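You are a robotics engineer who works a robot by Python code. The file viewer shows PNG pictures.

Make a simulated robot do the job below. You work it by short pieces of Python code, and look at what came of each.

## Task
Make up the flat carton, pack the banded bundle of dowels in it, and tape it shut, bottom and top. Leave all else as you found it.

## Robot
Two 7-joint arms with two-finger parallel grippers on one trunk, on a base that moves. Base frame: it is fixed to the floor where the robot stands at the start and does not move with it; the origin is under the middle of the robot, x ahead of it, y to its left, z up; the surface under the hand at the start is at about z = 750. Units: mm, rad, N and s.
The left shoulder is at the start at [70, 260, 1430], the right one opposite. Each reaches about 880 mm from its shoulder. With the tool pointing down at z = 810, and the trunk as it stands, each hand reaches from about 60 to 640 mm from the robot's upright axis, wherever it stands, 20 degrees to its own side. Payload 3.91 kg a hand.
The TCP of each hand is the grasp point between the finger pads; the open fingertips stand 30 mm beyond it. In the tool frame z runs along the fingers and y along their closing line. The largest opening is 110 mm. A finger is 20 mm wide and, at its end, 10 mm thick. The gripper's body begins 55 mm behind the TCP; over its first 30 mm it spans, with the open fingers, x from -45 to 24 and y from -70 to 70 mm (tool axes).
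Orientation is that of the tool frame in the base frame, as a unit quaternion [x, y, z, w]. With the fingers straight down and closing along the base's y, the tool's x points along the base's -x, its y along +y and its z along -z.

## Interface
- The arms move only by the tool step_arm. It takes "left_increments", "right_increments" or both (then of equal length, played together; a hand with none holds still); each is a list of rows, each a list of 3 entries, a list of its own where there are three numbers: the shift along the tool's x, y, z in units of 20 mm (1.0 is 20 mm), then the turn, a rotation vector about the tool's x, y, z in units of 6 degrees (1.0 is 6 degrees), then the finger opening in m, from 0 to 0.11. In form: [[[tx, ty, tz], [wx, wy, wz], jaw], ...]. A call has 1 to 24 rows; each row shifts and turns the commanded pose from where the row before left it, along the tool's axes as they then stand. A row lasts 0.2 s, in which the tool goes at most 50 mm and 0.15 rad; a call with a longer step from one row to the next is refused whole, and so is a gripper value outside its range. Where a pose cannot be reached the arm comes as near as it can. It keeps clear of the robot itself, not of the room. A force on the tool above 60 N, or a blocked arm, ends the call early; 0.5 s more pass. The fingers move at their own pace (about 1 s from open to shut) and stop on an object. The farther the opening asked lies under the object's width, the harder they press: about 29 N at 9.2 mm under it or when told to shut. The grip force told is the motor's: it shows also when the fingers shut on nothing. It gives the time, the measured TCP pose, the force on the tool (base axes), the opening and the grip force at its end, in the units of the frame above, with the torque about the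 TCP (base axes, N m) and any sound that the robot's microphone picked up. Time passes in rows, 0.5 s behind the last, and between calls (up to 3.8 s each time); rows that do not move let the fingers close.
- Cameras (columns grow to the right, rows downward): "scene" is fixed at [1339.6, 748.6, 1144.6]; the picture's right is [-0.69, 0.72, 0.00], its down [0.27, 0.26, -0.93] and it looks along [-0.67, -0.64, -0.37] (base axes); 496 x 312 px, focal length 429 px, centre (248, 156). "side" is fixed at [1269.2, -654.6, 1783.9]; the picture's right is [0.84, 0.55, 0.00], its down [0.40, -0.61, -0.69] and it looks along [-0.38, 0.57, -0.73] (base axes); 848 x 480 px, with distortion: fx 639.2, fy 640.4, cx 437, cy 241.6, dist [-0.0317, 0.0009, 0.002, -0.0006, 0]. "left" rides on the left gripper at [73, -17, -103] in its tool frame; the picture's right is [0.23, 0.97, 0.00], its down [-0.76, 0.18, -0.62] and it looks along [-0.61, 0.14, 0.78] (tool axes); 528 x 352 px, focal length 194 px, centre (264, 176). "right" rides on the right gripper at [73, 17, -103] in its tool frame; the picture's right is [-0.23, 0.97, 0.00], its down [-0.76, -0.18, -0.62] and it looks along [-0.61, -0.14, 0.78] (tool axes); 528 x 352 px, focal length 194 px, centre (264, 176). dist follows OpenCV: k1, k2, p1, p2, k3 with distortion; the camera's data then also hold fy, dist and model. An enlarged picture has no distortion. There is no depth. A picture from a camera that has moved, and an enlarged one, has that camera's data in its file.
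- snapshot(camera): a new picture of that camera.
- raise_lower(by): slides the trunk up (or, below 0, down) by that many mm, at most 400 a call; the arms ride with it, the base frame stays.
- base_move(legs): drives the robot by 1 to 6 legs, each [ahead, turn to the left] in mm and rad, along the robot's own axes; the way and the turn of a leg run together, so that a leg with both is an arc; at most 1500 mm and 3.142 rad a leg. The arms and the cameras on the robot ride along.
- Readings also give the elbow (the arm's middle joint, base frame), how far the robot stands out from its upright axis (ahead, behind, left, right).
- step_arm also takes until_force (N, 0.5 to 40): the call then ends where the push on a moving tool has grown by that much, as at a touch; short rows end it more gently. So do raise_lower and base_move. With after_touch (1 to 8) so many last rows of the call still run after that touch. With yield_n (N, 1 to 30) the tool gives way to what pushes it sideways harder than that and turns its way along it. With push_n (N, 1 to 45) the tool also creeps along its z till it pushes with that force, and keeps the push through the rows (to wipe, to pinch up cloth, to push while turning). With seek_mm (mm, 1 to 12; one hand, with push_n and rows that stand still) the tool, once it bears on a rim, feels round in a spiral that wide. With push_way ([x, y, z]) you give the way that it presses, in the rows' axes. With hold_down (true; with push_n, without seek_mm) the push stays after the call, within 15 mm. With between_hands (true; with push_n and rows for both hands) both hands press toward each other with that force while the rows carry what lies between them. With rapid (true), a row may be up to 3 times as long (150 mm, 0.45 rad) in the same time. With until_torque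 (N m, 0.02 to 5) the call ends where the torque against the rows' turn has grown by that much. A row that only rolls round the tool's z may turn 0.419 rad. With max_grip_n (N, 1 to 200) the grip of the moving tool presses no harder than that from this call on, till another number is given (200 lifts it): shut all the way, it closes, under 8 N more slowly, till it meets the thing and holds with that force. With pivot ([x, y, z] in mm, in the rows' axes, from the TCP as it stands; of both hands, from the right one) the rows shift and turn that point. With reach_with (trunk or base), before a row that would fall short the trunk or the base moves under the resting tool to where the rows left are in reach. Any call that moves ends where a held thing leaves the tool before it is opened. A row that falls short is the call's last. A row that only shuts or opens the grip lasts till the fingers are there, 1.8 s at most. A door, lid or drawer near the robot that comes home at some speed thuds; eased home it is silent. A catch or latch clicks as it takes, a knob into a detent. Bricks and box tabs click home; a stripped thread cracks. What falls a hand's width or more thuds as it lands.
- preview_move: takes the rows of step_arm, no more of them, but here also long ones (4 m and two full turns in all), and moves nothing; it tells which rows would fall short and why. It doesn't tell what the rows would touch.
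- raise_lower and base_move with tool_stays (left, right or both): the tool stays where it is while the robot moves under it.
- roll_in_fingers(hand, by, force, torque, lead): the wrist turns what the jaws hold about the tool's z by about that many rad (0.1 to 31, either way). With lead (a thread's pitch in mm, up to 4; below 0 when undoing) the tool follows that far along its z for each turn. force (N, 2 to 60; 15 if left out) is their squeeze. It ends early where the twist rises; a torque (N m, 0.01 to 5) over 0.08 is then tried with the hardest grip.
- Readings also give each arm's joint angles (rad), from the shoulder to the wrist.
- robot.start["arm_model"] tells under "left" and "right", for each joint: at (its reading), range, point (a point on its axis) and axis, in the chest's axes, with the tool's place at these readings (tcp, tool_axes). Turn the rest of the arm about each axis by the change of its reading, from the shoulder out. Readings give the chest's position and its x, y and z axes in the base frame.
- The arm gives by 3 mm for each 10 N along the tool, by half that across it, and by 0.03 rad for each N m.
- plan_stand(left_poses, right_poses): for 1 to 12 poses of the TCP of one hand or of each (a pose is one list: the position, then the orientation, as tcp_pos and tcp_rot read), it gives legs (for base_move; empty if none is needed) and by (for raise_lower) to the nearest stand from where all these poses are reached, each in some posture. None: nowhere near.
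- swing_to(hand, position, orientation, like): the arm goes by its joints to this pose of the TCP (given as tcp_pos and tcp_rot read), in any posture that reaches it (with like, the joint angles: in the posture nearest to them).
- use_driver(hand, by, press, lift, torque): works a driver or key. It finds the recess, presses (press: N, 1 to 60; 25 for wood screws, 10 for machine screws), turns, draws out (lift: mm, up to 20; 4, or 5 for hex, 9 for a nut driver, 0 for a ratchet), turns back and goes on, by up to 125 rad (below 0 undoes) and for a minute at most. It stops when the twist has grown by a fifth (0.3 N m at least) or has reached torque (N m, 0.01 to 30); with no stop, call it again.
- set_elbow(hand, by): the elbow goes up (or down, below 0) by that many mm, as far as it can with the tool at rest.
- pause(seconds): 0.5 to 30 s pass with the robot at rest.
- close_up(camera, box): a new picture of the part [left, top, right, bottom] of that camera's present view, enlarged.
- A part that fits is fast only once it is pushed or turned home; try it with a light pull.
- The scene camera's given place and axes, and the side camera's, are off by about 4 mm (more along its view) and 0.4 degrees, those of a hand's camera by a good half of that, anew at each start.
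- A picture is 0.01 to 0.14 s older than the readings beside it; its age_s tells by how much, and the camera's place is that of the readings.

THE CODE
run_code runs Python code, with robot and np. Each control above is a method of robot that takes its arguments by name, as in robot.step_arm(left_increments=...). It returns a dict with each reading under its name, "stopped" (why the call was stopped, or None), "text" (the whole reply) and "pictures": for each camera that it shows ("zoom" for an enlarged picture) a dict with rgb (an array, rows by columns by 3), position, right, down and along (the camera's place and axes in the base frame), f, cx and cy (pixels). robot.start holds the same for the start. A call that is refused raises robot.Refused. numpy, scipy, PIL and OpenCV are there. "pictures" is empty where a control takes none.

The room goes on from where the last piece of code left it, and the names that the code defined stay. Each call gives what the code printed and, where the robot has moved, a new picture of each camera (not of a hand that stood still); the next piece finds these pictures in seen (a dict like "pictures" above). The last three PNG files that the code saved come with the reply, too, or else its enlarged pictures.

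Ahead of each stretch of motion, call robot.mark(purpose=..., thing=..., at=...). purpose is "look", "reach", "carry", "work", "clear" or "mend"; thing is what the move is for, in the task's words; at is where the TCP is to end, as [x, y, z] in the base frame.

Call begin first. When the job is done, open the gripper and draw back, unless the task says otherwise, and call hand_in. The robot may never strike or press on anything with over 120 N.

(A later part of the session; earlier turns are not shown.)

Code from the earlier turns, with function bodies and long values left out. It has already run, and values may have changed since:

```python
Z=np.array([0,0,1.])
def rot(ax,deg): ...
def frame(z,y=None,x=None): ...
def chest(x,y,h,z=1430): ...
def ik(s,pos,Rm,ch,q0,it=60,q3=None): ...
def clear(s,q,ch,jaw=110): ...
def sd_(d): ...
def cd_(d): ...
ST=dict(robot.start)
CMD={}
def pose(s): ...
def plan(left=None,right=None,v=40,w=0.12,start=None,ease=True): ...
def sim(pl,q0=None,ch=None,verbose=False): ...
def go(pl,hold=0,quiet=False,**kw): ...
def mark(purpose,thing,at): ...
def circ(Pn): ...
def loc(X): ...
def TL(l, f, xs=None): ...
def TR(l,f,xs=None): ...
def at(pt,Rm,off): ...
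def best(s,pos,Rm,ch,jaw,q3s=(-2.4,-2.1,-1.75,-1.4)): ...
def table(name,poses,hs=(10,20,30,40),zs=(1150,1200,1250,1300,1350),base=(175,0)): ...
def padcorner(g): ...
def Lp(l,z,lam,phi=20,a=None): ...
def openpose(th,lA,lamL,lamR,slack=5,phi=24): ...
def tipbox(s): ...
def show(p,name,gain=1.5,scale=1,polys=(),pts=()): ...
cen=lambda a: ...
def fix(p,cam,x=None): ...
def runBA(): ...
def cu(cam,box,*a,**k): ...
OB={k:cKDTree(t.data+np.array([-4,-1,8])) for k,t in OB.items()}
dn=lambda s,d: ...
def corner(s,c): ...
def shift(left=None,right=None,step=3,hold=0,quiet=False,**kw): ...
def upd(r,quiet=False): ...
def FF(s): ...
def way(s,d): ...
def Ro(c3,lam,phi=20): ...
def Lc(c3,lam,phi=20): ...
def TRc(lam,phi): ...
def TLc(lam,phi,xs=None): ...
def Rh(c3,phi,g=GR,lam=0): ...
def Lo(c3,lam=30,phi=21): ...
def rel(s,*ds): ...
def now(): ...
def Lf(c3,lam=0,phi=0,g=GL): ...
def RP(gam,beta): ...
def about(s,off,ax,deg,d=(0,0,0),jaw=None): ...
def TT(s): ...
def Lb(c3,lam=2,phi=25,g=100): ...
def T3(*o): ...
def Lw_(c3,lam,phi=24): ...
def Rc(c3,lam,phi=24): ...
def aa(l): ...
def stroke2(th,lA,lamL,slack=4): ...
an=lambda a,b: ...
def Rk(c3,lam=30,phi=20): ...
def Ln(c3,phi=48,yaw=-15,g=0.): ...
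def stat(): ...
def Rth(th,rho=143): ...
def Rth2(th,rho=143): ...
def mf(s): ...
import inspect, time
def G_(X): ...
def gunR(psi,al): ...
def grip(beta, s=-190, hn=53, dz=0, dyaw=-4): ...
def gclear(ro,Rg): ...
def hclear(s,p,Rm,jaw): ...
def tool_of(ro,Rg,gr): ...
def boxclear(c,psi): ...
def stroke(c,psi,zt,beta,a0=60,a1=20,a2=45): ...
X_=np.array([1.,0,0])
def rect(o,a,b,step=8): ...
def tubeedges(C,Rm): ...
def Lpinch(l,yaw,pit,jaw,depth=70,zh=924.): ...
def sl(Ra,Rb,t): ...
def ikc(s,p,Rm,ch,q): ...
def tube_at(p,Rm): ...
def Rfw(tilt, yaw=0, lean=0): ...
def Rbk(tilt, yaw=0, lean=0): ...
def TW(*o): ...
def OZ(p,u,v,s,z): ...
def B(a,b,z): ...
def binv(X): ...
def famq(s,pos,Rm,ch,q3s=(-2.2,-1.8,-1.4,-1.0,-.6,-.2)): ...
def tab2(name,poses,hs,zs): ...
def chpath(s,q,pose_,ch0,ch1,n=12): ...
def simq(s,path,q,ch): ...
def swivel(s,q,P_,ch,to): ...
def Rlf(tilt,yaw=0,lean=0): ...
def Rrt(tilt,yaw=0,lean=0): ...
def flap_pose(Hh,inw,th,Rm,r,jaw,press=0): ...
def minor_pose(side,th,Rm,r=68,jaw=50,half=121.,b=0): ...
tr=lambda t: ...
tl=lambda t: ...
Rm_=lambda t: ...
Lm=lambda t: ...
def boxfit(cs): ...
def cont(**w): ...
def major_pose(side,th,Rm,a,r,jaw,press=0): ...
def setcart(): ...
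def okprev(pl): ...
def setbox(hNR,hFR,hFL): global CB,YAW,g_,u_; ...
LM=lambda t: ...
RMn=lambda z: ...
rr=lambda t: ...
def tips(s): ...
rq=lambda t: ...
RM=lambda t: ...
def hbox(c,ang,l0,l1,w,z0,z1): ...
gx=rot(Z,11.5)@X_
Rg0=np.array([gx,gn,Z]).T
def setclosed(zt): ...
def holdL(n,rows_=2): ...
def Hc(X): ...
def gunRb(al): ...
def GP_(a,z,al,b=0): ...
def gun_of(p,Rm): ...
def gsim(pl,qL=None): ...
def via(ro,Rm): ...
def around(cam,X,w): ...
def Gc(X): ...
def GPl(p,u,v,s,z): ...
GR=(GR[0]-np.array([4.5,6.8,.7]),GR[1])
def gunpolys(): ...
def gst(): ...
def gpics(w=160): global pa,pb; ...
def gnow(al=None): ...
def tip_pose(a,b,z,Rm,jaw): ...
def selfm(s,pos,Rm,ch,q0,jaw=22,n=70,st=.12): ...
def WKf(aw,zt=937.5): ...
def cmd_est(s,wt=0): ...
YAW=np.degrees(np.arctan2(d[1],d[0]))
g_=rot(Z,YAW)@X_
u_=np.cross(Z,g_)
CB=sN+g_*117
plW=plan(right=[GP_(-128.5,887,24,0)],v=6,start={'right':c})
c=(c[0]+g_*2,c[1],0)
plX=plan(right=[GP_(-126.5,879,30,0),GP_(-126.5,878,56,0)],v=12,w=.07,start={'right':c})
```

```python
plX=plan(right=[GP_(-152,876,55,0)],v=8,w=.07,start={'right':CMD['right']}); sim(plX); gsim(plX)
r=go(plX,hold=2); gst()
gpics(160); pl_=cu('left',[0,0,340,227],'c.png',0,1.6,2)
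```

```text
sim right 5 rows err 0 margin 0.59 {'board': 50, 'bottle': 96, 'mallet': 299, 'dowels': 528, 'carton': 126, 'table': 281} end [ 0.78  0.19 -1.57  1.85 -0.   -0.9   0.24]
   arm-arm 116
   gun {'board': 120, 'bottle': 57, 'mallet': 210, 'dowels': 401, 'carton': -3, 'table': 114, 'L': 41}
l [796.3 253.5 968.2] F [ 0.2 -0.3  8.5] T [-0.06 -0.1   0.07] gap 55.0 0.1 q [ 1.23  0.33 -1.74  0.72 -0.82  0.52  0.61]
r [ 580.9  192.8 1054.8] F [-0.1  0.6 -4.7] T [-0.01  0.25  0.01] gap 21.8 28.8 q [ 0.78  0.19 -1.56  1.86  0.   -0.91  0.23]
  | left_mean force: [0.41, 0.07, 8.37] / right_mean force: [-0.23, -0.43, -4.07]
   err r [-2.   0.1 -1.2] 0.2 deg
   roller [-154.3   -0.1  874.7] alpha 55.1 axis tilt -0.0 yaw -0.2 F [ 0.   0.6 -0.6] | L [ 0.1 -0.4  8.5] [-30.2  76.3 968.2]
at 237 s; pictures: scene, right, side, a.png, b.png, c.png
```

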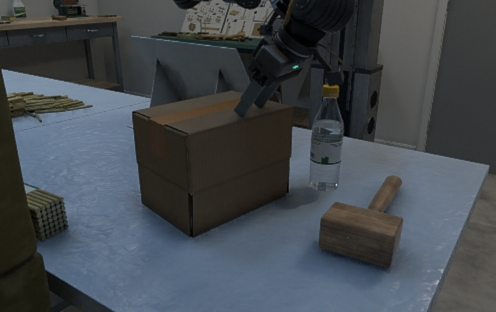

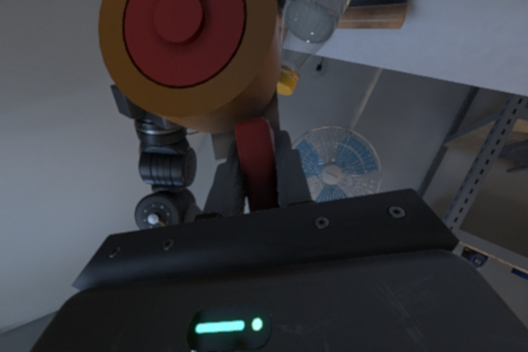

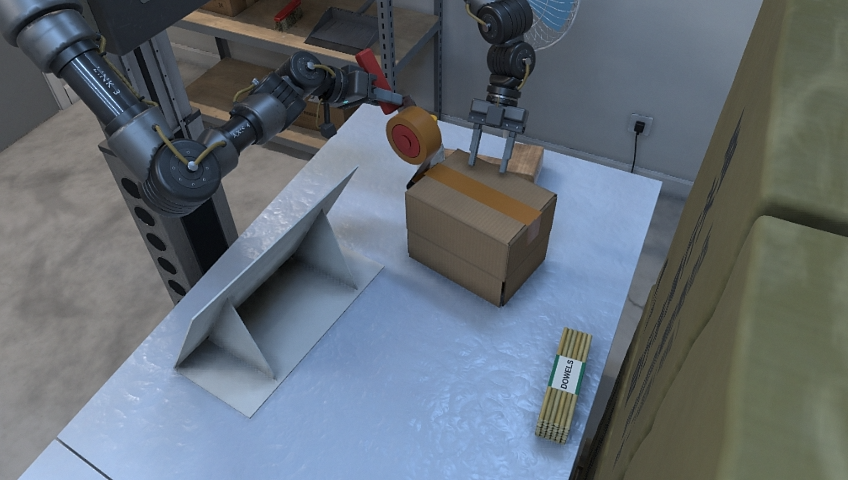

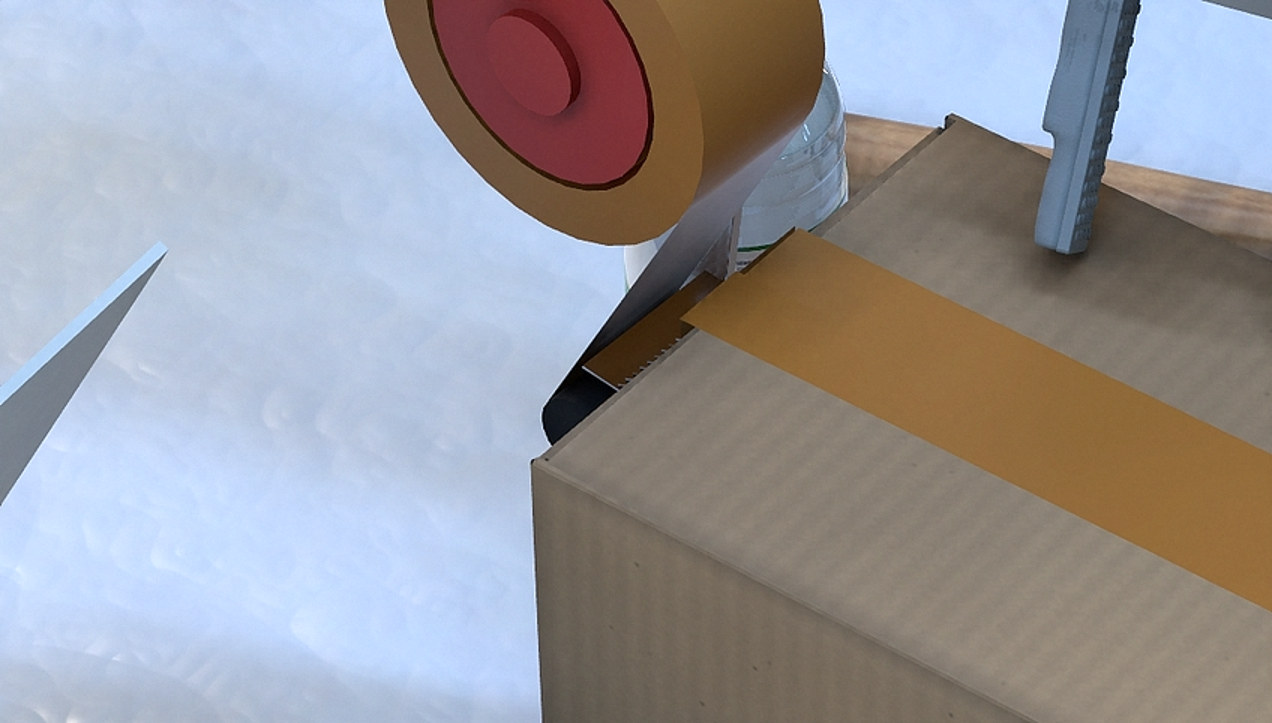

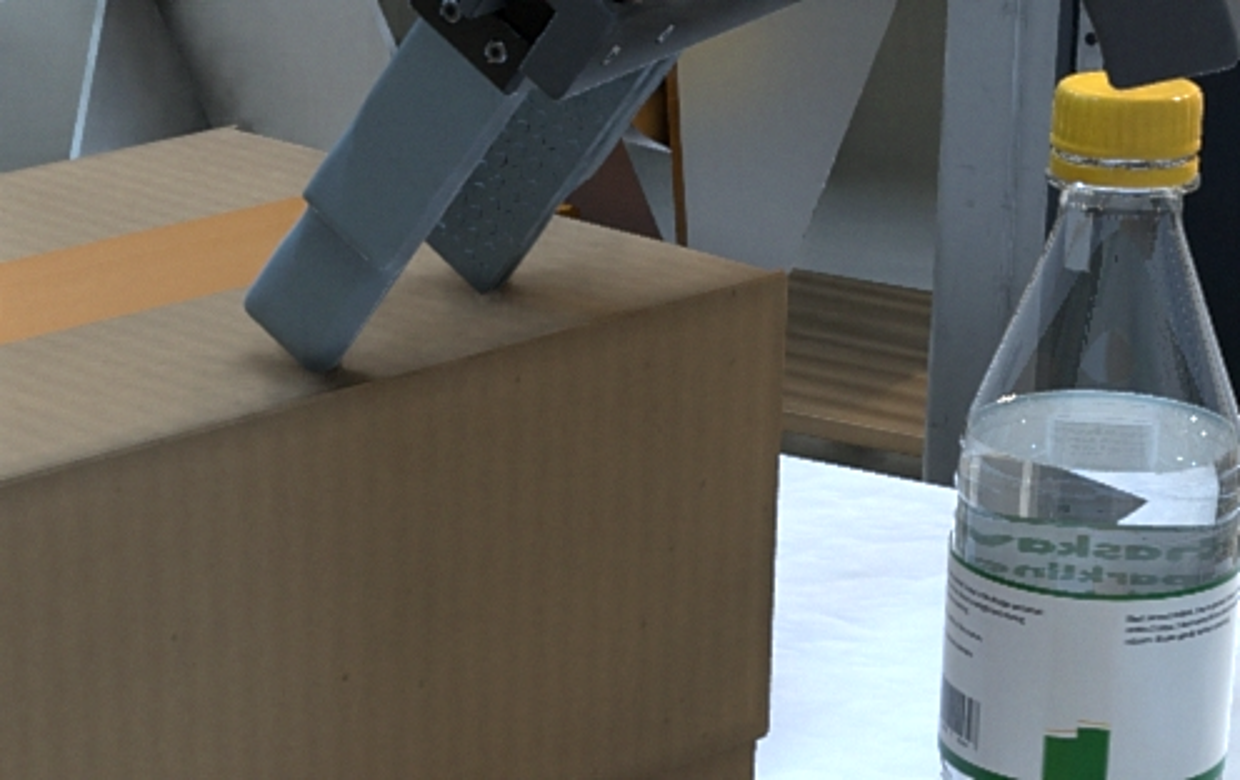

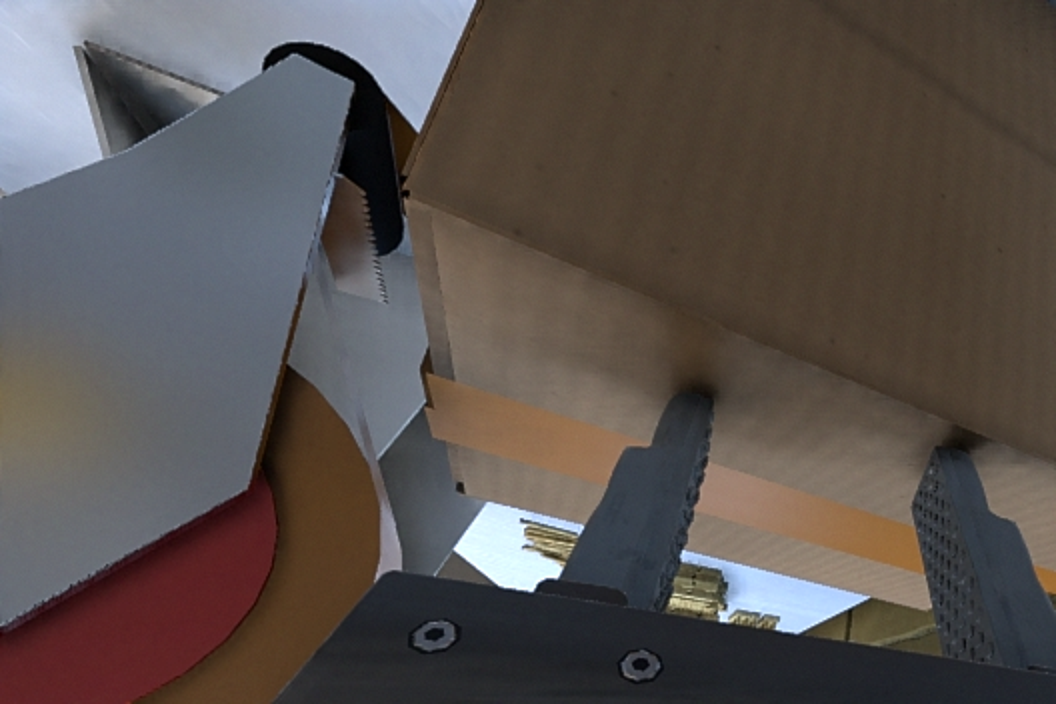

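```python
CB=CB+g_*7; setclosed(937.5); gst()
plX=plan(right=[GP_(-186,858,68,0)],v=8,w=.06,start={'right':CMD['right']}); sim(plX); gsim(plX)
mark('work','tape',plX['right'][-1][0])
r=go(plX); gst()
gpics(200); pl_=cu('left',[0,0,340,227],'c.png',0,1.6,2)
```

```text
roller [-161.3   -0.1  874.7] alpha 55.1 axis tilt -0.0 yaw -0.2 F [ 0.   0.6 -0.6] | L [ 0.1 -0.4  8.5] [-37.2  76.3 968.2]
sim right 5 rows err 0 margin 0.59 {'board': 56, 'bottle': 92, 'mallet': 297, 'dowels': 533, 'carton': 131, 'table': 277} end [ 0.8   0.19 -1.39  1.79 -0.4  -0.77  0.62]
   arm-arm 125
   gun {'board': 120, 'bottle': 47, 'mallet': 193, 'dowels': 417, 'carton': 8, 'table': 96, 'L': 54}
l [796.3 253.3 968.3] F [ 0.7 -0.1  9.1] T [-0.08 -0.13  0.1 ] gap 55.0 0.1 q [ 1.23  0.33 -1.73  0.72 -0.82  0.51  0.61]
r [ 597.9  191.2 1052.2] F [-0.1  0.  -4. ] T [-0.02  0.21  0.  ] gap 21.8 28.7 q [ 0.81  0.2  -1.41  1.8  -0.39 -0.77  0.63]
   err r [-0.6 -0.1 -0.3] 0.1 deg
   roller [-186.3   -0.4  857.7] alpha 67.9 axis tilt 0.1 yaw 0.0 F [-0.1 -0.   0.1] | L [ 0.6 -0.3  9.1] [-37.1  76.1 968.3]
at 238 s; pictures: scene, right, side, a.png, b.png, c.png
```

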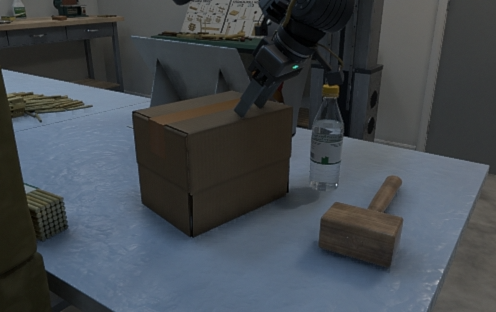

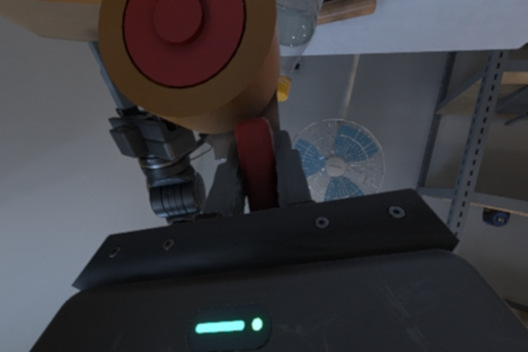

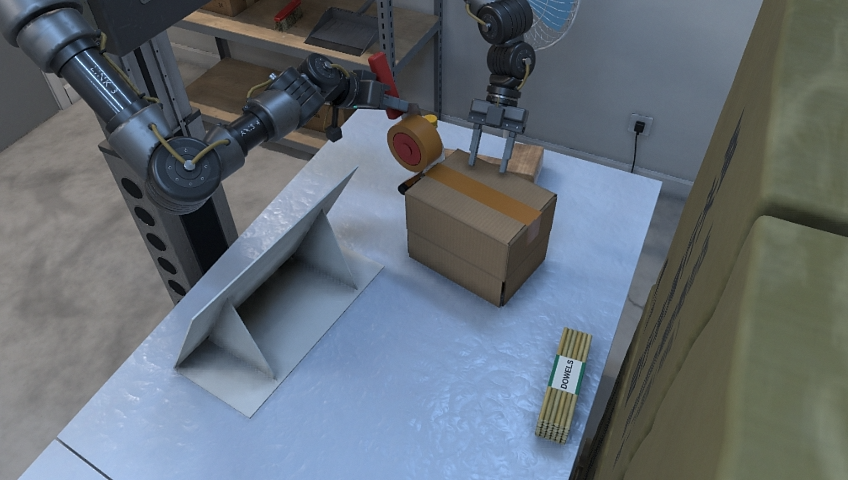

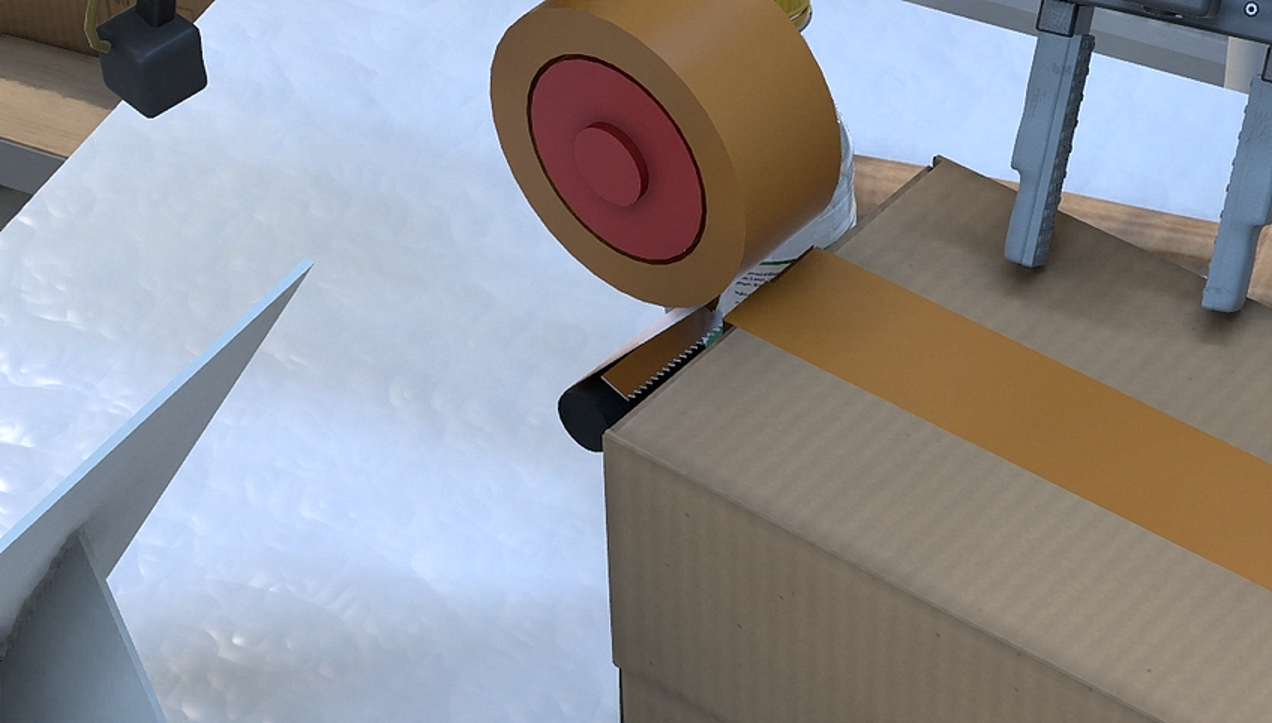

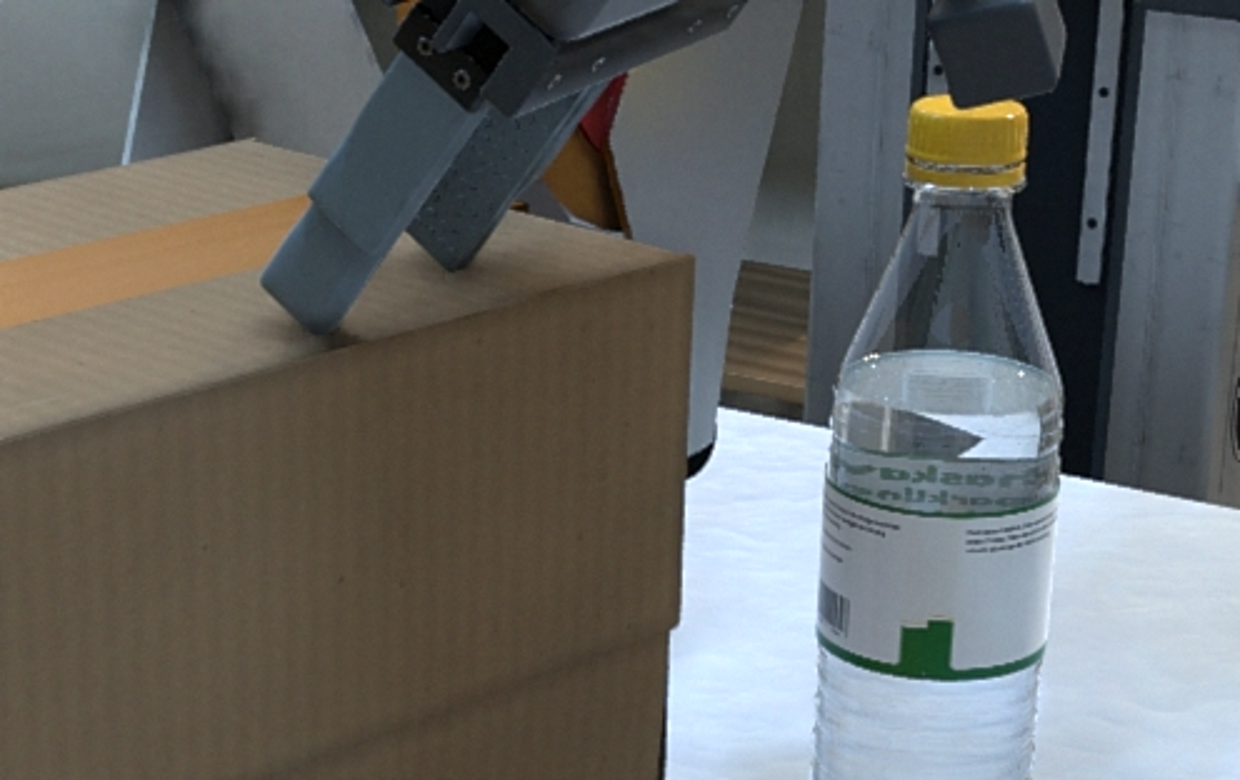

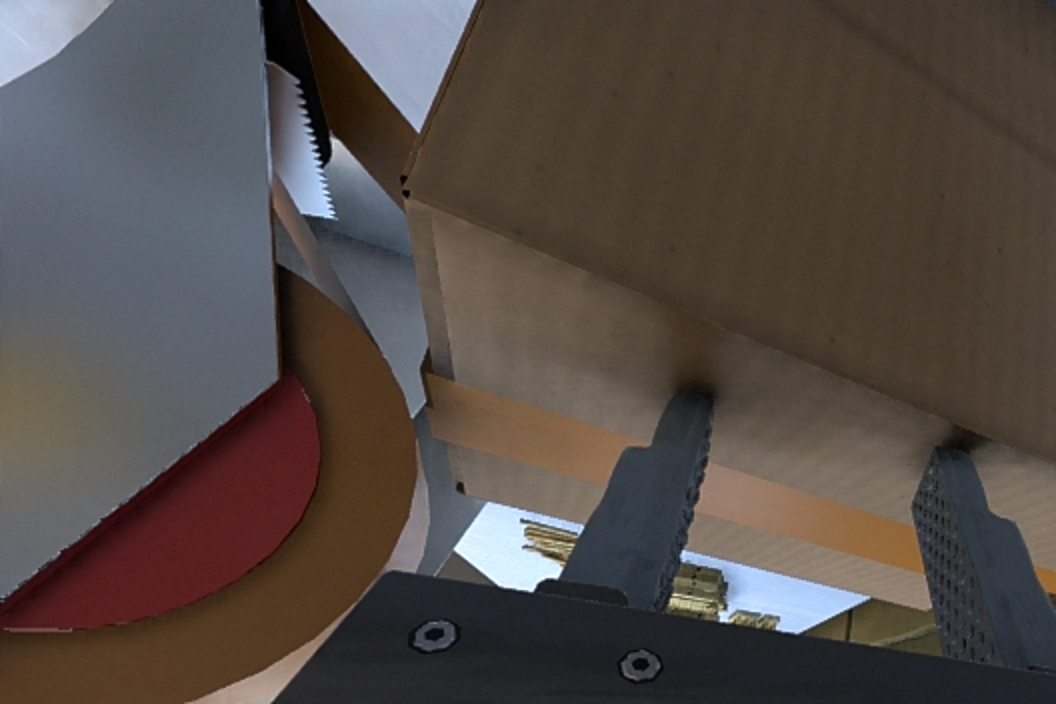

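```python
print(ST['right_elbow'])
for wp in ([(-226,838,84),(-250,800,100),(-254,785,103)],[(-228,845,86),(-266,830,108),(-290,818,124)]):
    plX=plan(right=[GP_(*w) for w in wp],v=14,w=.08,start={'right':CMD['right']}); sim(plX,verbose=True); gsim(plX)
ro,Rg=gun_of(*pose('right')); print('strand start',GPl(pl_,331,136,2,24))
```

```text
[549.3, -262.3, 1162.2]
    [ 600.  191. 1052.] [ 0.81  0.19 -1.39  1.78 -0.45 -0.74  0.69] 0 {'board': 54, 'bottle': 91, 'mallet': 296, 'dowels': 529, 'carton': 130, 'table': 276}
    [ 604.  191. 1048.] [ 0.82  0.19 -1.35  1.75 -0.52 -0.68  0.78] 0 {'board': 50, 'bottle': 89, 'mallet': 294, 'dowels': 519, 'carton': 125, 'table': 273}
    [ 608.  190. 1044.] [ 0.82  0.19 -1.33  1.71 -0.58 -0.61  0.84] 0 {'board': 44, 'bottle': 86, 'mallet': 291, 'dowels': 509, 'carton': 119, 'table': 268}
    [ 613.  190. 1038.] [ 0.83  0.18 -1.31  1.66 -0.62 -0.54  0.9 ] 0 {'board': 37, 'bottle': 82, 'mallet': 287, 'dowels': 497, 'carton': 113, 'table': 263}
    [ 618.  189. 1031.] [ 0.83  0.18 -1.29  1.61 -0.65 -0.47  0.93] 0 {'board': 29, 'bottle': 78, 'mallet': 282, 'dowels': 485, 'carton': 104, 'table': 256}
    [ 626.  189. 1021.] [ 0.83  0.17 -1.28  1.54 -0.68 -0.39  0.95] 0 {'board': 18, 'bottle': 72, 'mallet': 276, 'dowels': 469, 'carton': 93, 'table': 246}
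    [ 633.  188. 1009.] [ 0.83  0.16 -1.27  1.46 -0.69 -0.3   0.95] 0 {'board': 6, 'bottle': 67, 'mallet': 269, 'dowels': 453, 'carton': 80, 'table': 233}
    [640. 188. 996.] [ 0.83  0.14 -1.26  1.37 -0.71 -0.22  0.96] 0 {'board': -5, 'bottle': 64, 'mallet': 261, 'dowels': 437, 'carton': 68, 'table': 221}
    [645. 187. 984.] [ 0.83  0.13 -1.25  1.29 -0.72 -0.15  0.95] 0 {'board': -11, 'bottle': 64, 'mallet': 255, 'dowels': 423, 'carton': 59, 'table': 208}
    [648. 187. 974.] [ 0.83  0.11 -1.26  1.23 -0.73 -0.1   0.94] 0 {'board': -12, 'bottle': 64, 'mallet': 249, 'dowels': 414, 'carton': 48, 'table': 198}
    [650. 187. 969.] [ 0.83  0.11 -1.26  1.2  -0.73 -0.08  0.93] 0 {'board': -10, 'bottle': 64, 'mallet': 246, 'dowels': 410, 'carton': 42, 'table': 193}
sim right 11 rows err 0 margin 0.51 {'board': -12, 'bottle': 64, 'mallet': 246, 'dowels': 410, 'carton': 42, 'table': 193} end [ 0.83  0.11 -1.26  1.2  -0.73 -0.08  0.93]
   arm-arm 102
   gun {'board': 120, 'bottle': 41, 'mallet': 167, 'dowels': 391, 'carton': -6, 'table': 23, 'L': 57}
    [ 601.  191. 1052.] [ 0.81  0.19 -1.38  1.78 -0.46 -0.74  0.7 ] 0 {'board': 54, 'bottle': 92, 'mallet': 297, 'dowels': 528, 'carton': 130, 'table': 277}
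    [ 605.  191. 1051.] [ 0.82  0.19 -1.35  1.75 -0.54 -0.67  0.79] 0 {'board': 50, 'bottle': 90, 'mallet': 296, 'dowels': 519, 'carton': 126, 'table': 275}
    [ 610.  190. 1048.] [ 0.83  0.19 -1.32  1.71 -0.6  -0.6   0.86] 0 {'board': 45, 'bottle': 88, 'mallet': 294, 'dowels': 509, 'carton': 121, 'table': 273}
    [ 616.  190. 1045.] [ 0.84  0.18 -1.29  1.67 -0.65 -0.53  0.92] 0 {'board': 39, 'bottle': 86, 'mallet': 293, 'dowels': 498, 'carton': 116, 'table': 270}
    [ 621.  189. 1041.] [ 0.85  0.18 -1.27  1.62 -0.69 -0.45  0.97] 0 {'board': 32, 'bottle': 84, 'mallet': 291, 'dowels': 486, 'carton': 110, 'table': 266}
    [ 628.  189. 1036.] [ 0.85  0.17 -1.25  1.55 -0.73 -0.37  1.01] 0 {'board': 24, 'bottle': 81, 'mallet': 288, 'dowels': 473, 'carton': 102, 'table': 261}
    [ 635.  188. 1029.] [ 0.86  0.16 -1.24  1.48 -0.76 -0.28  1.03] 0 {'board': 14, 'bottle': 78, 'mallet': 284, 'dowels': 458, 'carton': 93, 'table': 253}
    [ 643.  187. 1021.] [ 0.86  0.15 -1.22  1.39 -0.79 -0.19  1.05] 0 {'board': 4, 'bottle': 74, 'mallet': 280, 'dowels': 443, 'carton': 82, 'table': 245}
    [ 650.  187. 1011.] [ 0.87  0.13 -1.21  1.3  -0.81 -0.1   1.06] 0 {'board': -6, 'bottle': 72, 'mallet': 275, 'dowels': 428, 'carton': 72, 'table': 236}
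    [ 656.  186. 1002.] [ 0.88  0.1  -1.21  1.2  -0.84 -0.01  1.06] 0 {'board': -13, 'bottle': 70, 'mallet': 271, 'dowels': 414, 'carton': 62, 'table': 227}
    [662. 186. 991.] [ 0.89  0.07 -1.21  1.07 -0.87  0.09  1.05] 0 {'board': -11, 'bottle': 69, 'mallet': 265, 'dowels': 399, 'carton': 52, 'table': 216}
    [668. 185. 979.] [ 0.91  0.03 -1.22  0.92 -0.89  0.2   1.03] 0 {'board': -1, 'bottle': 70, 'mallet': 259, 'dowels': 384, 'carton': 36, 'table': 204}
    [672. 185. 968.] [ 0.93 -0.02 -1.25  0.77 -0.91  0.32  1.  ] 0 {'board': 8, 'bottle': 72, 'mallet': 253, 'dowels': 372, 'carton': 22, 'table': 193}
    [674. 184. 962.] [ 0.95 -0.05 -1.27  0.67 -0.92  0.39  0.99] 0 {'board': 12, 'bottle': 72, 'mallet': 251, 'dowels': 366, 'carton': 15, 'table': 188}
sim right 14 rows err 0 margin 0.35 {'board': -13, 'bottle': 69, 'mallet': 251, 'dowels': 366, 'carton': 15, 'table': 188} end [ 0.95 -0.05 -1.27  0.67 -0.92  0.39  0.99]
   arm-arm 83
   gun {'board': 120, 'bottle': 42, 'mallet': 170, 'dowels': 400, 'carton': -2, 'table': 56, 'L': 57}
strand start [ 8.2  5.1 24. ]
at 238 s; pictures: none, as the robot has not moved
```

```python
plX=plan(right=[GP_(-236,835,68,0)],v=14,w=.08,start={'right':CMD['right']}); sim(plX); gsim(plX)
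if okprev(plX):
    mark('work','tape',plX['right'][-1][0])
    r=go(plX); gst(); now()
gpics(200); pl_=cu('left',[0,0,340,227],'c.png',0,1.6,2)
```

```text
sim right 5 rows err 0 margin 0.58 {'board': 60, 'bottle': 91, 'mallet': 277, 'dowels': 537, 'carton': 134, 'table': 254} end [ 0.72  0.18 -1.49  1.84 -0.23 -0.85  0.51]
   arm-arm 132
   gun {'board': 120, 'bottle': 44, 'mallet': 173, 'dowels': 422, 'carton': 11, 'table': 73, 'L': 61}
preview: every row is in reach
l [796.3 253.3 968.3] F [ 0.8 -0.9  9.3] T [-0.08 -0.16  0.05] gap 55.0 0.4 q [ 1.23  0.33 -1.74  0.72 -0.82  0.52  0.61]
r [ 547.2  195.1 1030.9] F [ 0.2  1.4 -4.7] T [ 0.01  0.2  -0.04] gap 21.8 28.7 q [ 0.71  0.18 -1.49  1.85 -0.23 -0.86  0.5 ]
  | heard: snap
   err r [-1.5 -0.6  1.4] 0.2 deg
   roller [-236.7   -0.9  836.5] alpha 67.8 axis tilt 0.0 yaw -0.1 F [ 0.6  1.3 -0.6] | L [ 0.4 -1.1  9.3] [-37.1  76.1 968.3]
{'left': {'board': 234, 'bottle': 96, 'mallet': 187, 'dowels': 331, 'carton': 3, 'table': 190}, 'right': {'board': 88, 'bottle': 93, 'mallet': 275, 'dowels': 564, 'carton': 152, 'table': 251}}
at 239 s; pictures: scene, right, side, a.png, b.png, c.png
```

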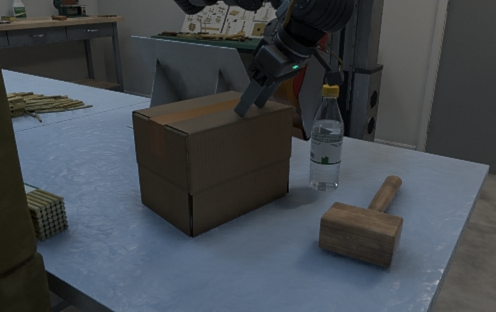

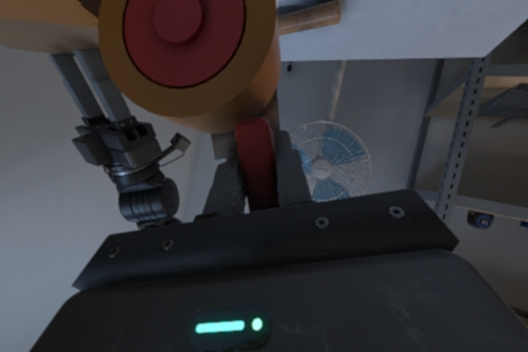

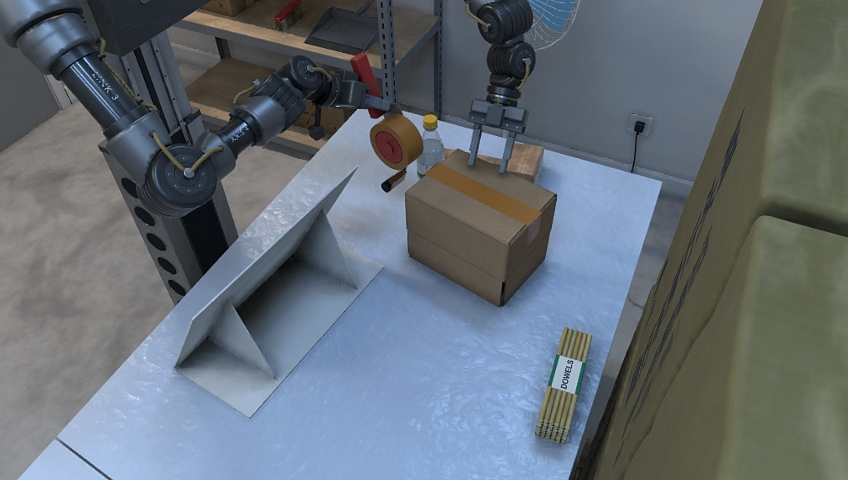

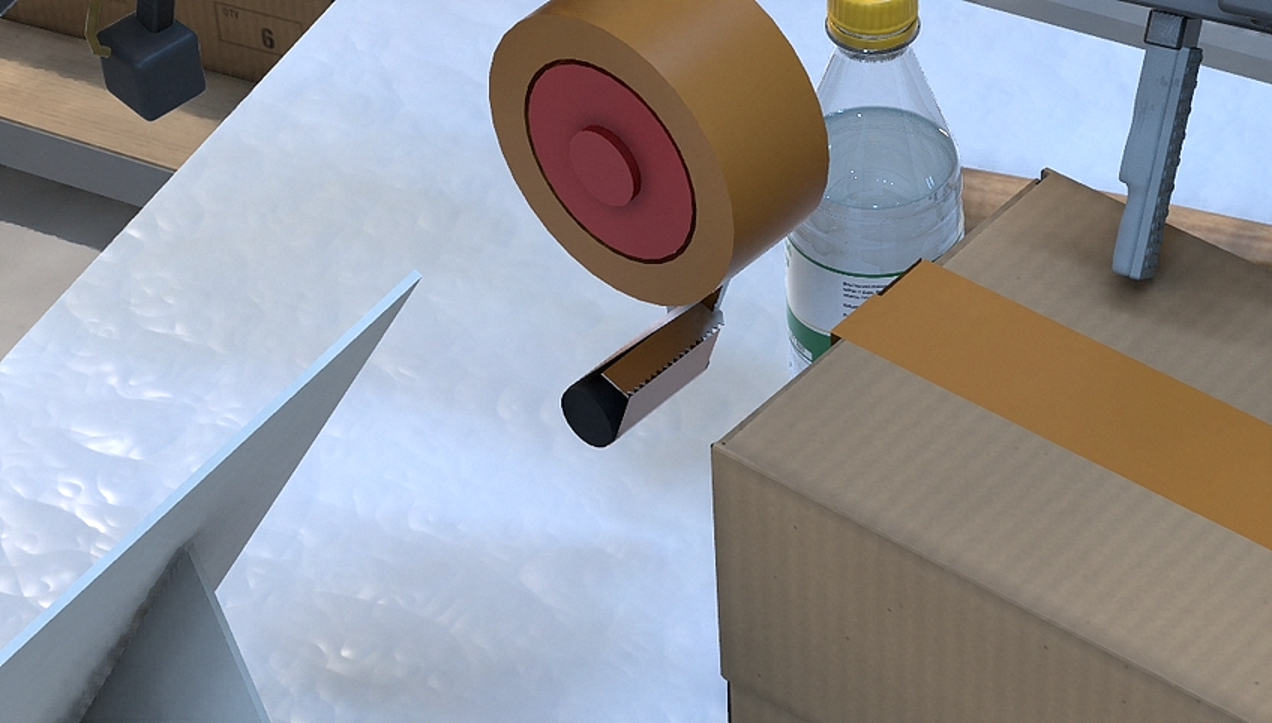

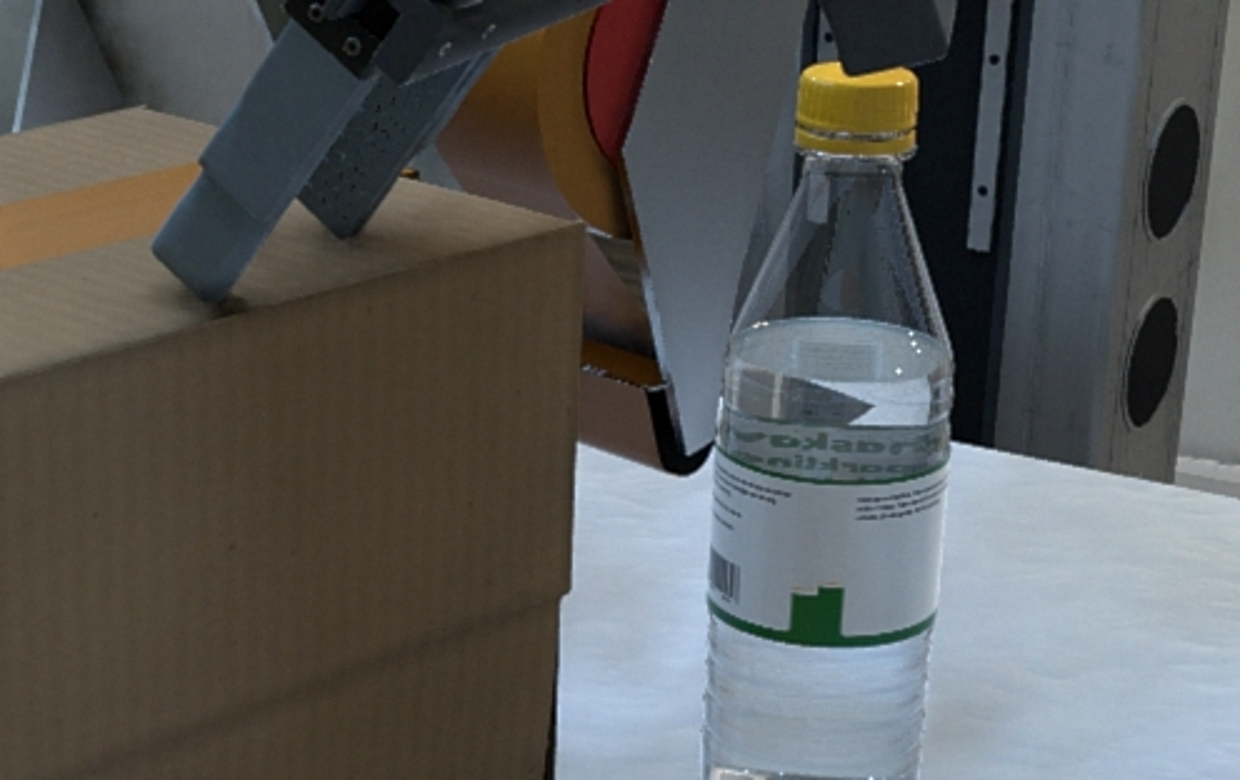

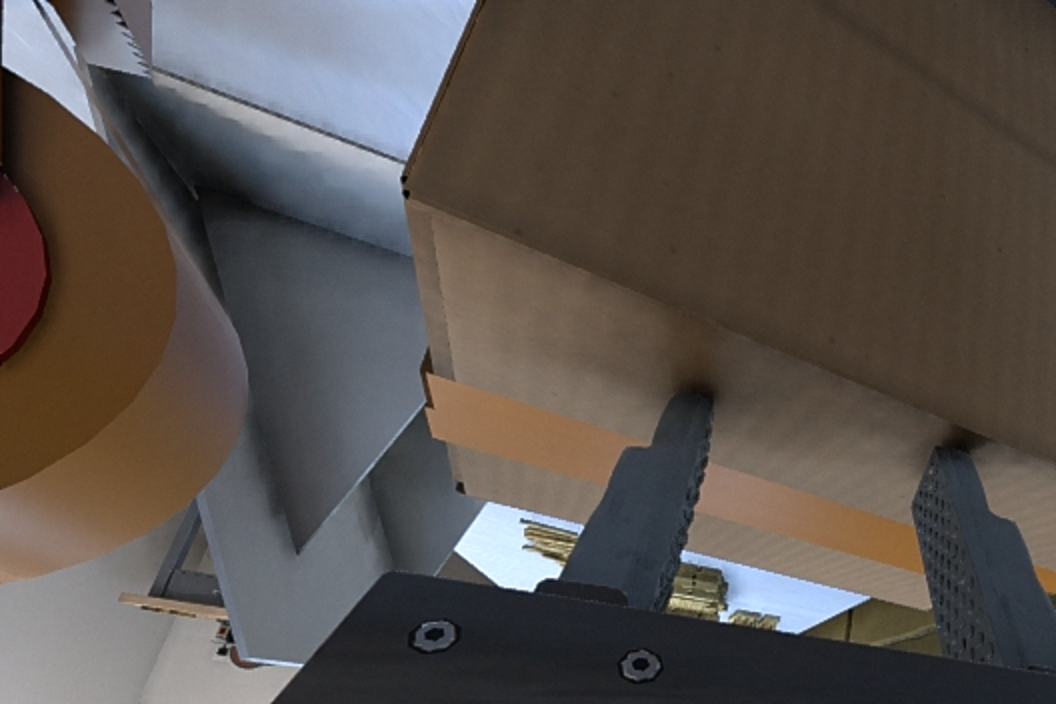

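```python
SAVE=(CB.copy(),YAW)
def setB(x,y,yaw):
    global CB,YAW,g_,u_
    CB=np.array([x,y,0.]); YAW=yaw; g_=rot(Z,YAW)@X_; u_=np.cross(Z,g_)
oc=OB.pop('carton')
ZT2=856.; t0=time.time()
def strokepath(zt,a0=72,aw=30):
    st=GP_(150,zt-50,a0)
    return st,plan(right=[GP_(134,zt-50,a0),GP_(134,zt,a0),GP_(117,zt+12,a0),GP_(50,zt+12,a0),GP_(-30,zt+12,60),GP_(-117,zt+12,aw+8),GP_(-134,zt-3,aw),GP_(-134,zt-53,aw),GP_(-225,zt-53,aw)],v=25,start={'right':st})['right']
for x,y,yaw in ((810,180,-3),(795,175,-5),(810,160,-9),(795,160,-9),(800,145,-13),(780,160,-9)):
    setB(x,y,yaw); P=np.array([B(-122,b,z) for b in np.linspace(-87,87,15) for z in (760,850,940)])
    print('== box',x,y,yaw,'box clr',{k:round(OB[k].query(P)[0].min()) for k in ('board','bottle')})
    for hh,zc in ((12,1340),(16,1380),(12,1290)):
        ch=chest(168,-3,hh,zc); st,path=strokepath(ZT2)
        q0,e=ik('right',st[0],st[1],ch,[1.37,.22,-1.5,.6,-.8,.33,.6],q3=-1.5)
        q,mm,me,qs=simq('right',path,q0,ch); qs=np.array(qs); cl_=[clear('right',q,ch,22) for q in qs]
        Ls=[]
        for Pp in (tip_pose(-10,0,ZT2,Rbk(32,YAW-55),32),tip_pose(-20,62,ZT2,Rbk(32,YAW-75),56)):
            ql,el=ik('left',Pp[0],Pp[1],ch,[1.23,.33,-1.74,.72,-.82,.52,.61],q3=-1.75); Ls.append((round(el),round(ql[3],2),clear('left',ql,ch,Pp[2])['bottle']))
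        print('  h',hh,zc,'start err %d q4 %.2f | margin %.2f err %d step %.2f'%(e,q0[3],mm,me,np.abs(np.diff(qs,axis=0)).max()),'board',min(c['board'] for c in cl_),'gun-bottle',min(gclear(*gun_of(p,Rm))['bottle'] for p,Rm,j in path),'L',Ls)
setB(SAVE[0][0],SAVE[0][1],SAVE[1]); OB['carton']=oc; print(time.time()-t0)
```

```text
== box 810 180 -3 box clr {'board': 100, 'bottle': 38}
  h 12 1340 start err 14 q4 0.13 | margin 0.01 err 250 step 0.73 board -34 gun-bottle 44 L [(0, np.float64(0.91), 47), (4, np.float64(0.4), 70)]
  h 16 1380 start err 6 q4 0.41 | margin 0.19 err 0 step 0.28 board 8 gun-bottle 44 L [(0, np.float64(0.47), 47), (36, np.float64(0.12), 50)]
  h 12 1290 start err 0 q4 0.24 | margin 0.19 err 0 step 0.58 board 5 gun-bottle 44 L [(0, np.float64(1.07), 47), (0, np.float64(0.7), 73)]
== box 795 175 -5 box clr {'board': 87, 'bottle': 27}
  h 12 1340 start err 0 q4 0.54 | margin 0.01 err 0 step 0.44 board 11 gun-bottle 44 L [(0, np.float64(1.0), 37), (0, np.float64(0.51), 62)]
  h 16 1380 start err 0 q4 0.62 | margin 0.02 err 0 step 0.33 board 11 gun-bottle 44 L [(0, np.float64(0.65), 37), (29, np.float64(0.12), 44)]
  h 12 1290 start err 0 q4 0.73 | margin 0.01 err 0 step 0.95 board 11 gun-bottle 44 L [(0, np.float64(1.14), 37), (0, np.float64(0.8), 62)]
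== box 810 160 -9 box clr {'board': 91, 'bottle': 50}
  h 12 1340 start err 0 q4 0.62 | margin 0.01 err 0 step 0.51 board 8 gun-bottle 44 L [(0, np.float64(0.82), 60), (21, np.float64(0.12), 72)]
  h 16 1380 start err 0 q4 0.68 | margin 0.01 err 0 step 0.37 board 8 gun-bottle 44 L [(6, np.float64(0.09), 54), (52, np.float64(0.12), 56)]
  h 12 1290 start err 0 q4 0.78 | margin 0.09 err 0 step 0.64 board 8 gun-bottle 44 L [(0, np.float64(0.99), 60), (7, np.float64(0.46), 82)]
== box 795 160 -9 box clr {'board': 80, 'bottle': 36}
  h 12 1340 start err 0 q4 0.78 | margin 0.01 err 0 step 0.52 board 13 gun-bottle 46 L [(0, np.float64(0.94), 46), (10, np.float64(0.25), 68)]
  h 16 1380 start err 0 q4 0.82 | margin 0.01 err 0 step 0.39 board 13 gun-bottle 46 L [(0, np.float64(0.53), 46), (39, np.float64(0.12), 48)]
  h 12 1290 start err 0 q4 0.91 | margin 0.07 err 0 step 0.42 board 13 gun-bottle 46 L [(0, np.float64(1.09), 46), (0, np.float64(0.64), 71)]
== box 800 145 -13 box clr {'board': 77, 'bottle': 51}
  h 12 1340 start err 0 q4 0.90 | margin 0.01 err 54 step 0.60 board 13 gun-bottle 47 L [(0, np.float64(0.83), 60), (23, np.float64(0.12), 71)]
  h 16 1380 start err 0 q4 0.93 | margin 0.01 err 0 step 0.46 board 13 gun-bottle 47 L [(6, np.float64(0.15), 56), (54, np.float64(0.12), 57)]
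  h 12 1290 start err 0 q4 1.01 | margin 0.05 err 0 step 0.30 board 13 gun-bottle 47 L [(0, np.float64(1.0), 60), (12, np.float64(0.28), 81)]
== box 780 160 -9 box clr {'board': 71, 'bottle': 24}
  h 12 1340 start err 0 q4 0.90 | margin 0.01 err 0 step 0.63 board 14 gun-bottle 49 L [(0, np.float64(1.05), 32), (0, np.float64(0.58), 57)]
  h 16 1380 start err 0 q4 0.93 | margin 0.01 err 0 step 0.42 board 14 gun-bottle 49 L [(0, np.float64(0.73), 32), (27, np.float64(0.12), 41)]
  h 12 1290 start err 0 q4 1.01 | margin 0.05 err 0 step 0.33 board 14 gun-bottle 49 L [(0, np.float64(1.19), 32), (0, np.float64(0.84), 57)]
3.2042510509490967
at 239 s; pictures: none, as the robot has not moved
```

```python
oc=OB.pop('carton'); GR1=GR
def mkgrip(beta,s):
    Rm=frame(cd_(beta)*gx-sd_(beta)*Z,x=sd_(beta)*gx+cd_(beta)*Z); return (GR1[0]+np.array([s-33,0,0]),Rg0.T@Rm)
setB(800,175,-6)
for beta,s in ((52,33),(47,20),(52,5)):
    GR=mkgrip(beta,s); print('beta',beta,'s',s)
    for a,z in ((40,868),(0,868),(-40,868),(-80,868),(-117,868),(-134,840),(-134,803),(-180,803),(-225,803)):
        print('  a %4d z %d'%(a,z),['%d:%4d'%(al,hclear('right',*GP_(a,z,al)[:2],22)['board']) for al in (15,25,35,45,55,65,75,85,95)])
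GR=GR1; setB(SAVE[0][0],SAVE[0][1],SAVE[1]); OB['carton']=oc
```

```text
beta 52 s 33
  a   40 z 868 ['15:  12', '25:   9', '35:  12', '45:  34', '55:  68', '65: 104', '75: 140', '85: 175', '95: 209']
  a    0 z 868 ['15:  -7', '25:  -9', '35: -11', '45:  -2', '55:  33', '65:  68', '75: 103', '85: 137', '95: 170']
  a  -40 z 868 ['15:  14', '25:  16', '35:  13', '45:   3', '55:   9', '65:  38', '75:  69', '85: 101', '95: 133']
  a  -80 z 868 ['15:  47', '25:  50', '35:  46', '45:  37', '55:  23', '65:  24', '75:  43', '85:  69', '95:  97']
  a -117 z 868 ['15:  79', '25:  81', '35:  78', '45:  68', '55:  53', '65:  37', '75:  33', '85:  45', '95:  66']
  a -134 z 840 ['15:  80', '25:  83', '35:  79', '45:  70', '55:  54', '65:  34', '75:  12', '85:  13', '95:  37']
  a -134 z 803 ['15:  63', '25:  65', '35:  62', '45:  52', '55:  37', '65:  16', '75:  -6', '85:  -4', '95:  30']
  a -180 z 803 ['15: 102', '25: 105', '35: 101', '45:  92', '55:  76', '65:  55', '75:  30', '85:   2', '95:  -9']
  a -225 z 803 ['15: 140', '25: 143', '35: 140', '45: 130', '55: 115', '65:  94', '75:  69', '85:  39', '95:   8']
beta 47 s 20
  a   40 z 868 ['15:  -3', '25:  -7', '35:  -7', '45:  25', '55:  65', '65: 105', '75: 144', '85: 182', '95: 218']
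  a    0 z 868 ['15:   6', '25:   7', '35:   3', '45:   6', '55:  38', '65:  74', '75: 110', '85: 146', '95: 181']
  a  -40 z 868 ['15:  37', '25:  40', '35:  36', '45:  26', '55:  29', '65:  51', '75:  81', '85: 113', '95: 145']
  a  -80 z 868 ['15:  71', '25:  74', '35:  70', '45:  60', '55:  47', '65:  47', '75:  61', '85:  85', '95: 112']
  a -117 z 868 ['15: 102', '25: 106', '35: 102', '45:  92', '55:  75', '65:  61', '75:  57', '85:  67', '95:  85']
  a -134 z 840 ['15: 104', '25: 107', '35: 103', '45:  93', '55:  76', '65:  53', '75:  35', '85:  35', '95:  53']
  a -134 z 803 ['15:  86', '25:  89', '35:  86', '45:  75', '55:  59', '65:  36', '75:   8', '85:   3', '95:  34']
  a -180 z 803 ['15: 125', '25: 129', '35: 125', '45: 115', '55:  98', '65:  75', '75:  47', '85:  15', '95:  -1']
  a -225 z 803 ['15: 164', '25: 168', '35: 164', '45: 154', '55: 137', '65: 114', '75:  86', '85:  53', '95:  17']
beta 52 s 5
  a   40 z 868 ['15:  -6', '25: -10', '35: -10', '45:  24', '55:  65', '65: 105', '75: 145', '85: 183', '95: 219']
  a    0 z 868 ['15:   7', '25:  10', '35:   6', '45:   8', '55:  39', '65:  75', '75: 112', '85: 148', '95: 183']
  a  -40 z 868 ['15:  40', '25:  43', '35:  39', '45:  29', '55:  32', '65:  54', '75:  83', '85: 115', '95: 147']
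  a  -80 z 868 ['15:  73', '25:  77', '35:  73', '45:  63', '55:  50', '65:  50', '75:  64', '85:  87', '95: 114']
  a -117 z 868 ['15: 105', '25: 109', '35: 105', '45:  95', '55:  78', '65:  64', '75:  60', '85:  69', '95:  87']
  a -134 z 840 ['15: 107', '25: 110', '35: 107', '45:  96', '55:  79', '65:  56', '75:  38', '85:  38', '95:  56']
  a -134 z 803 ['15:  89', '25:  92', '35:  89', '45:  78', '55:  61', '65:  38', '75:  10', '85:   5', '95:  35']
  a -180 z 803 ['15: 128', '25: 132', '35: 129', '45: 118', '55: 101', '65:  78', '75:  49', '85:  16', '95:   0']
  a -225 z 803 ['15: 167', '25: 171', '35: 168', '45: 157', '55: 140', '65: 117', '75:  88', '85:  55', '95:  18']
at 239 s; pictures: none, as the robot has not moved
```

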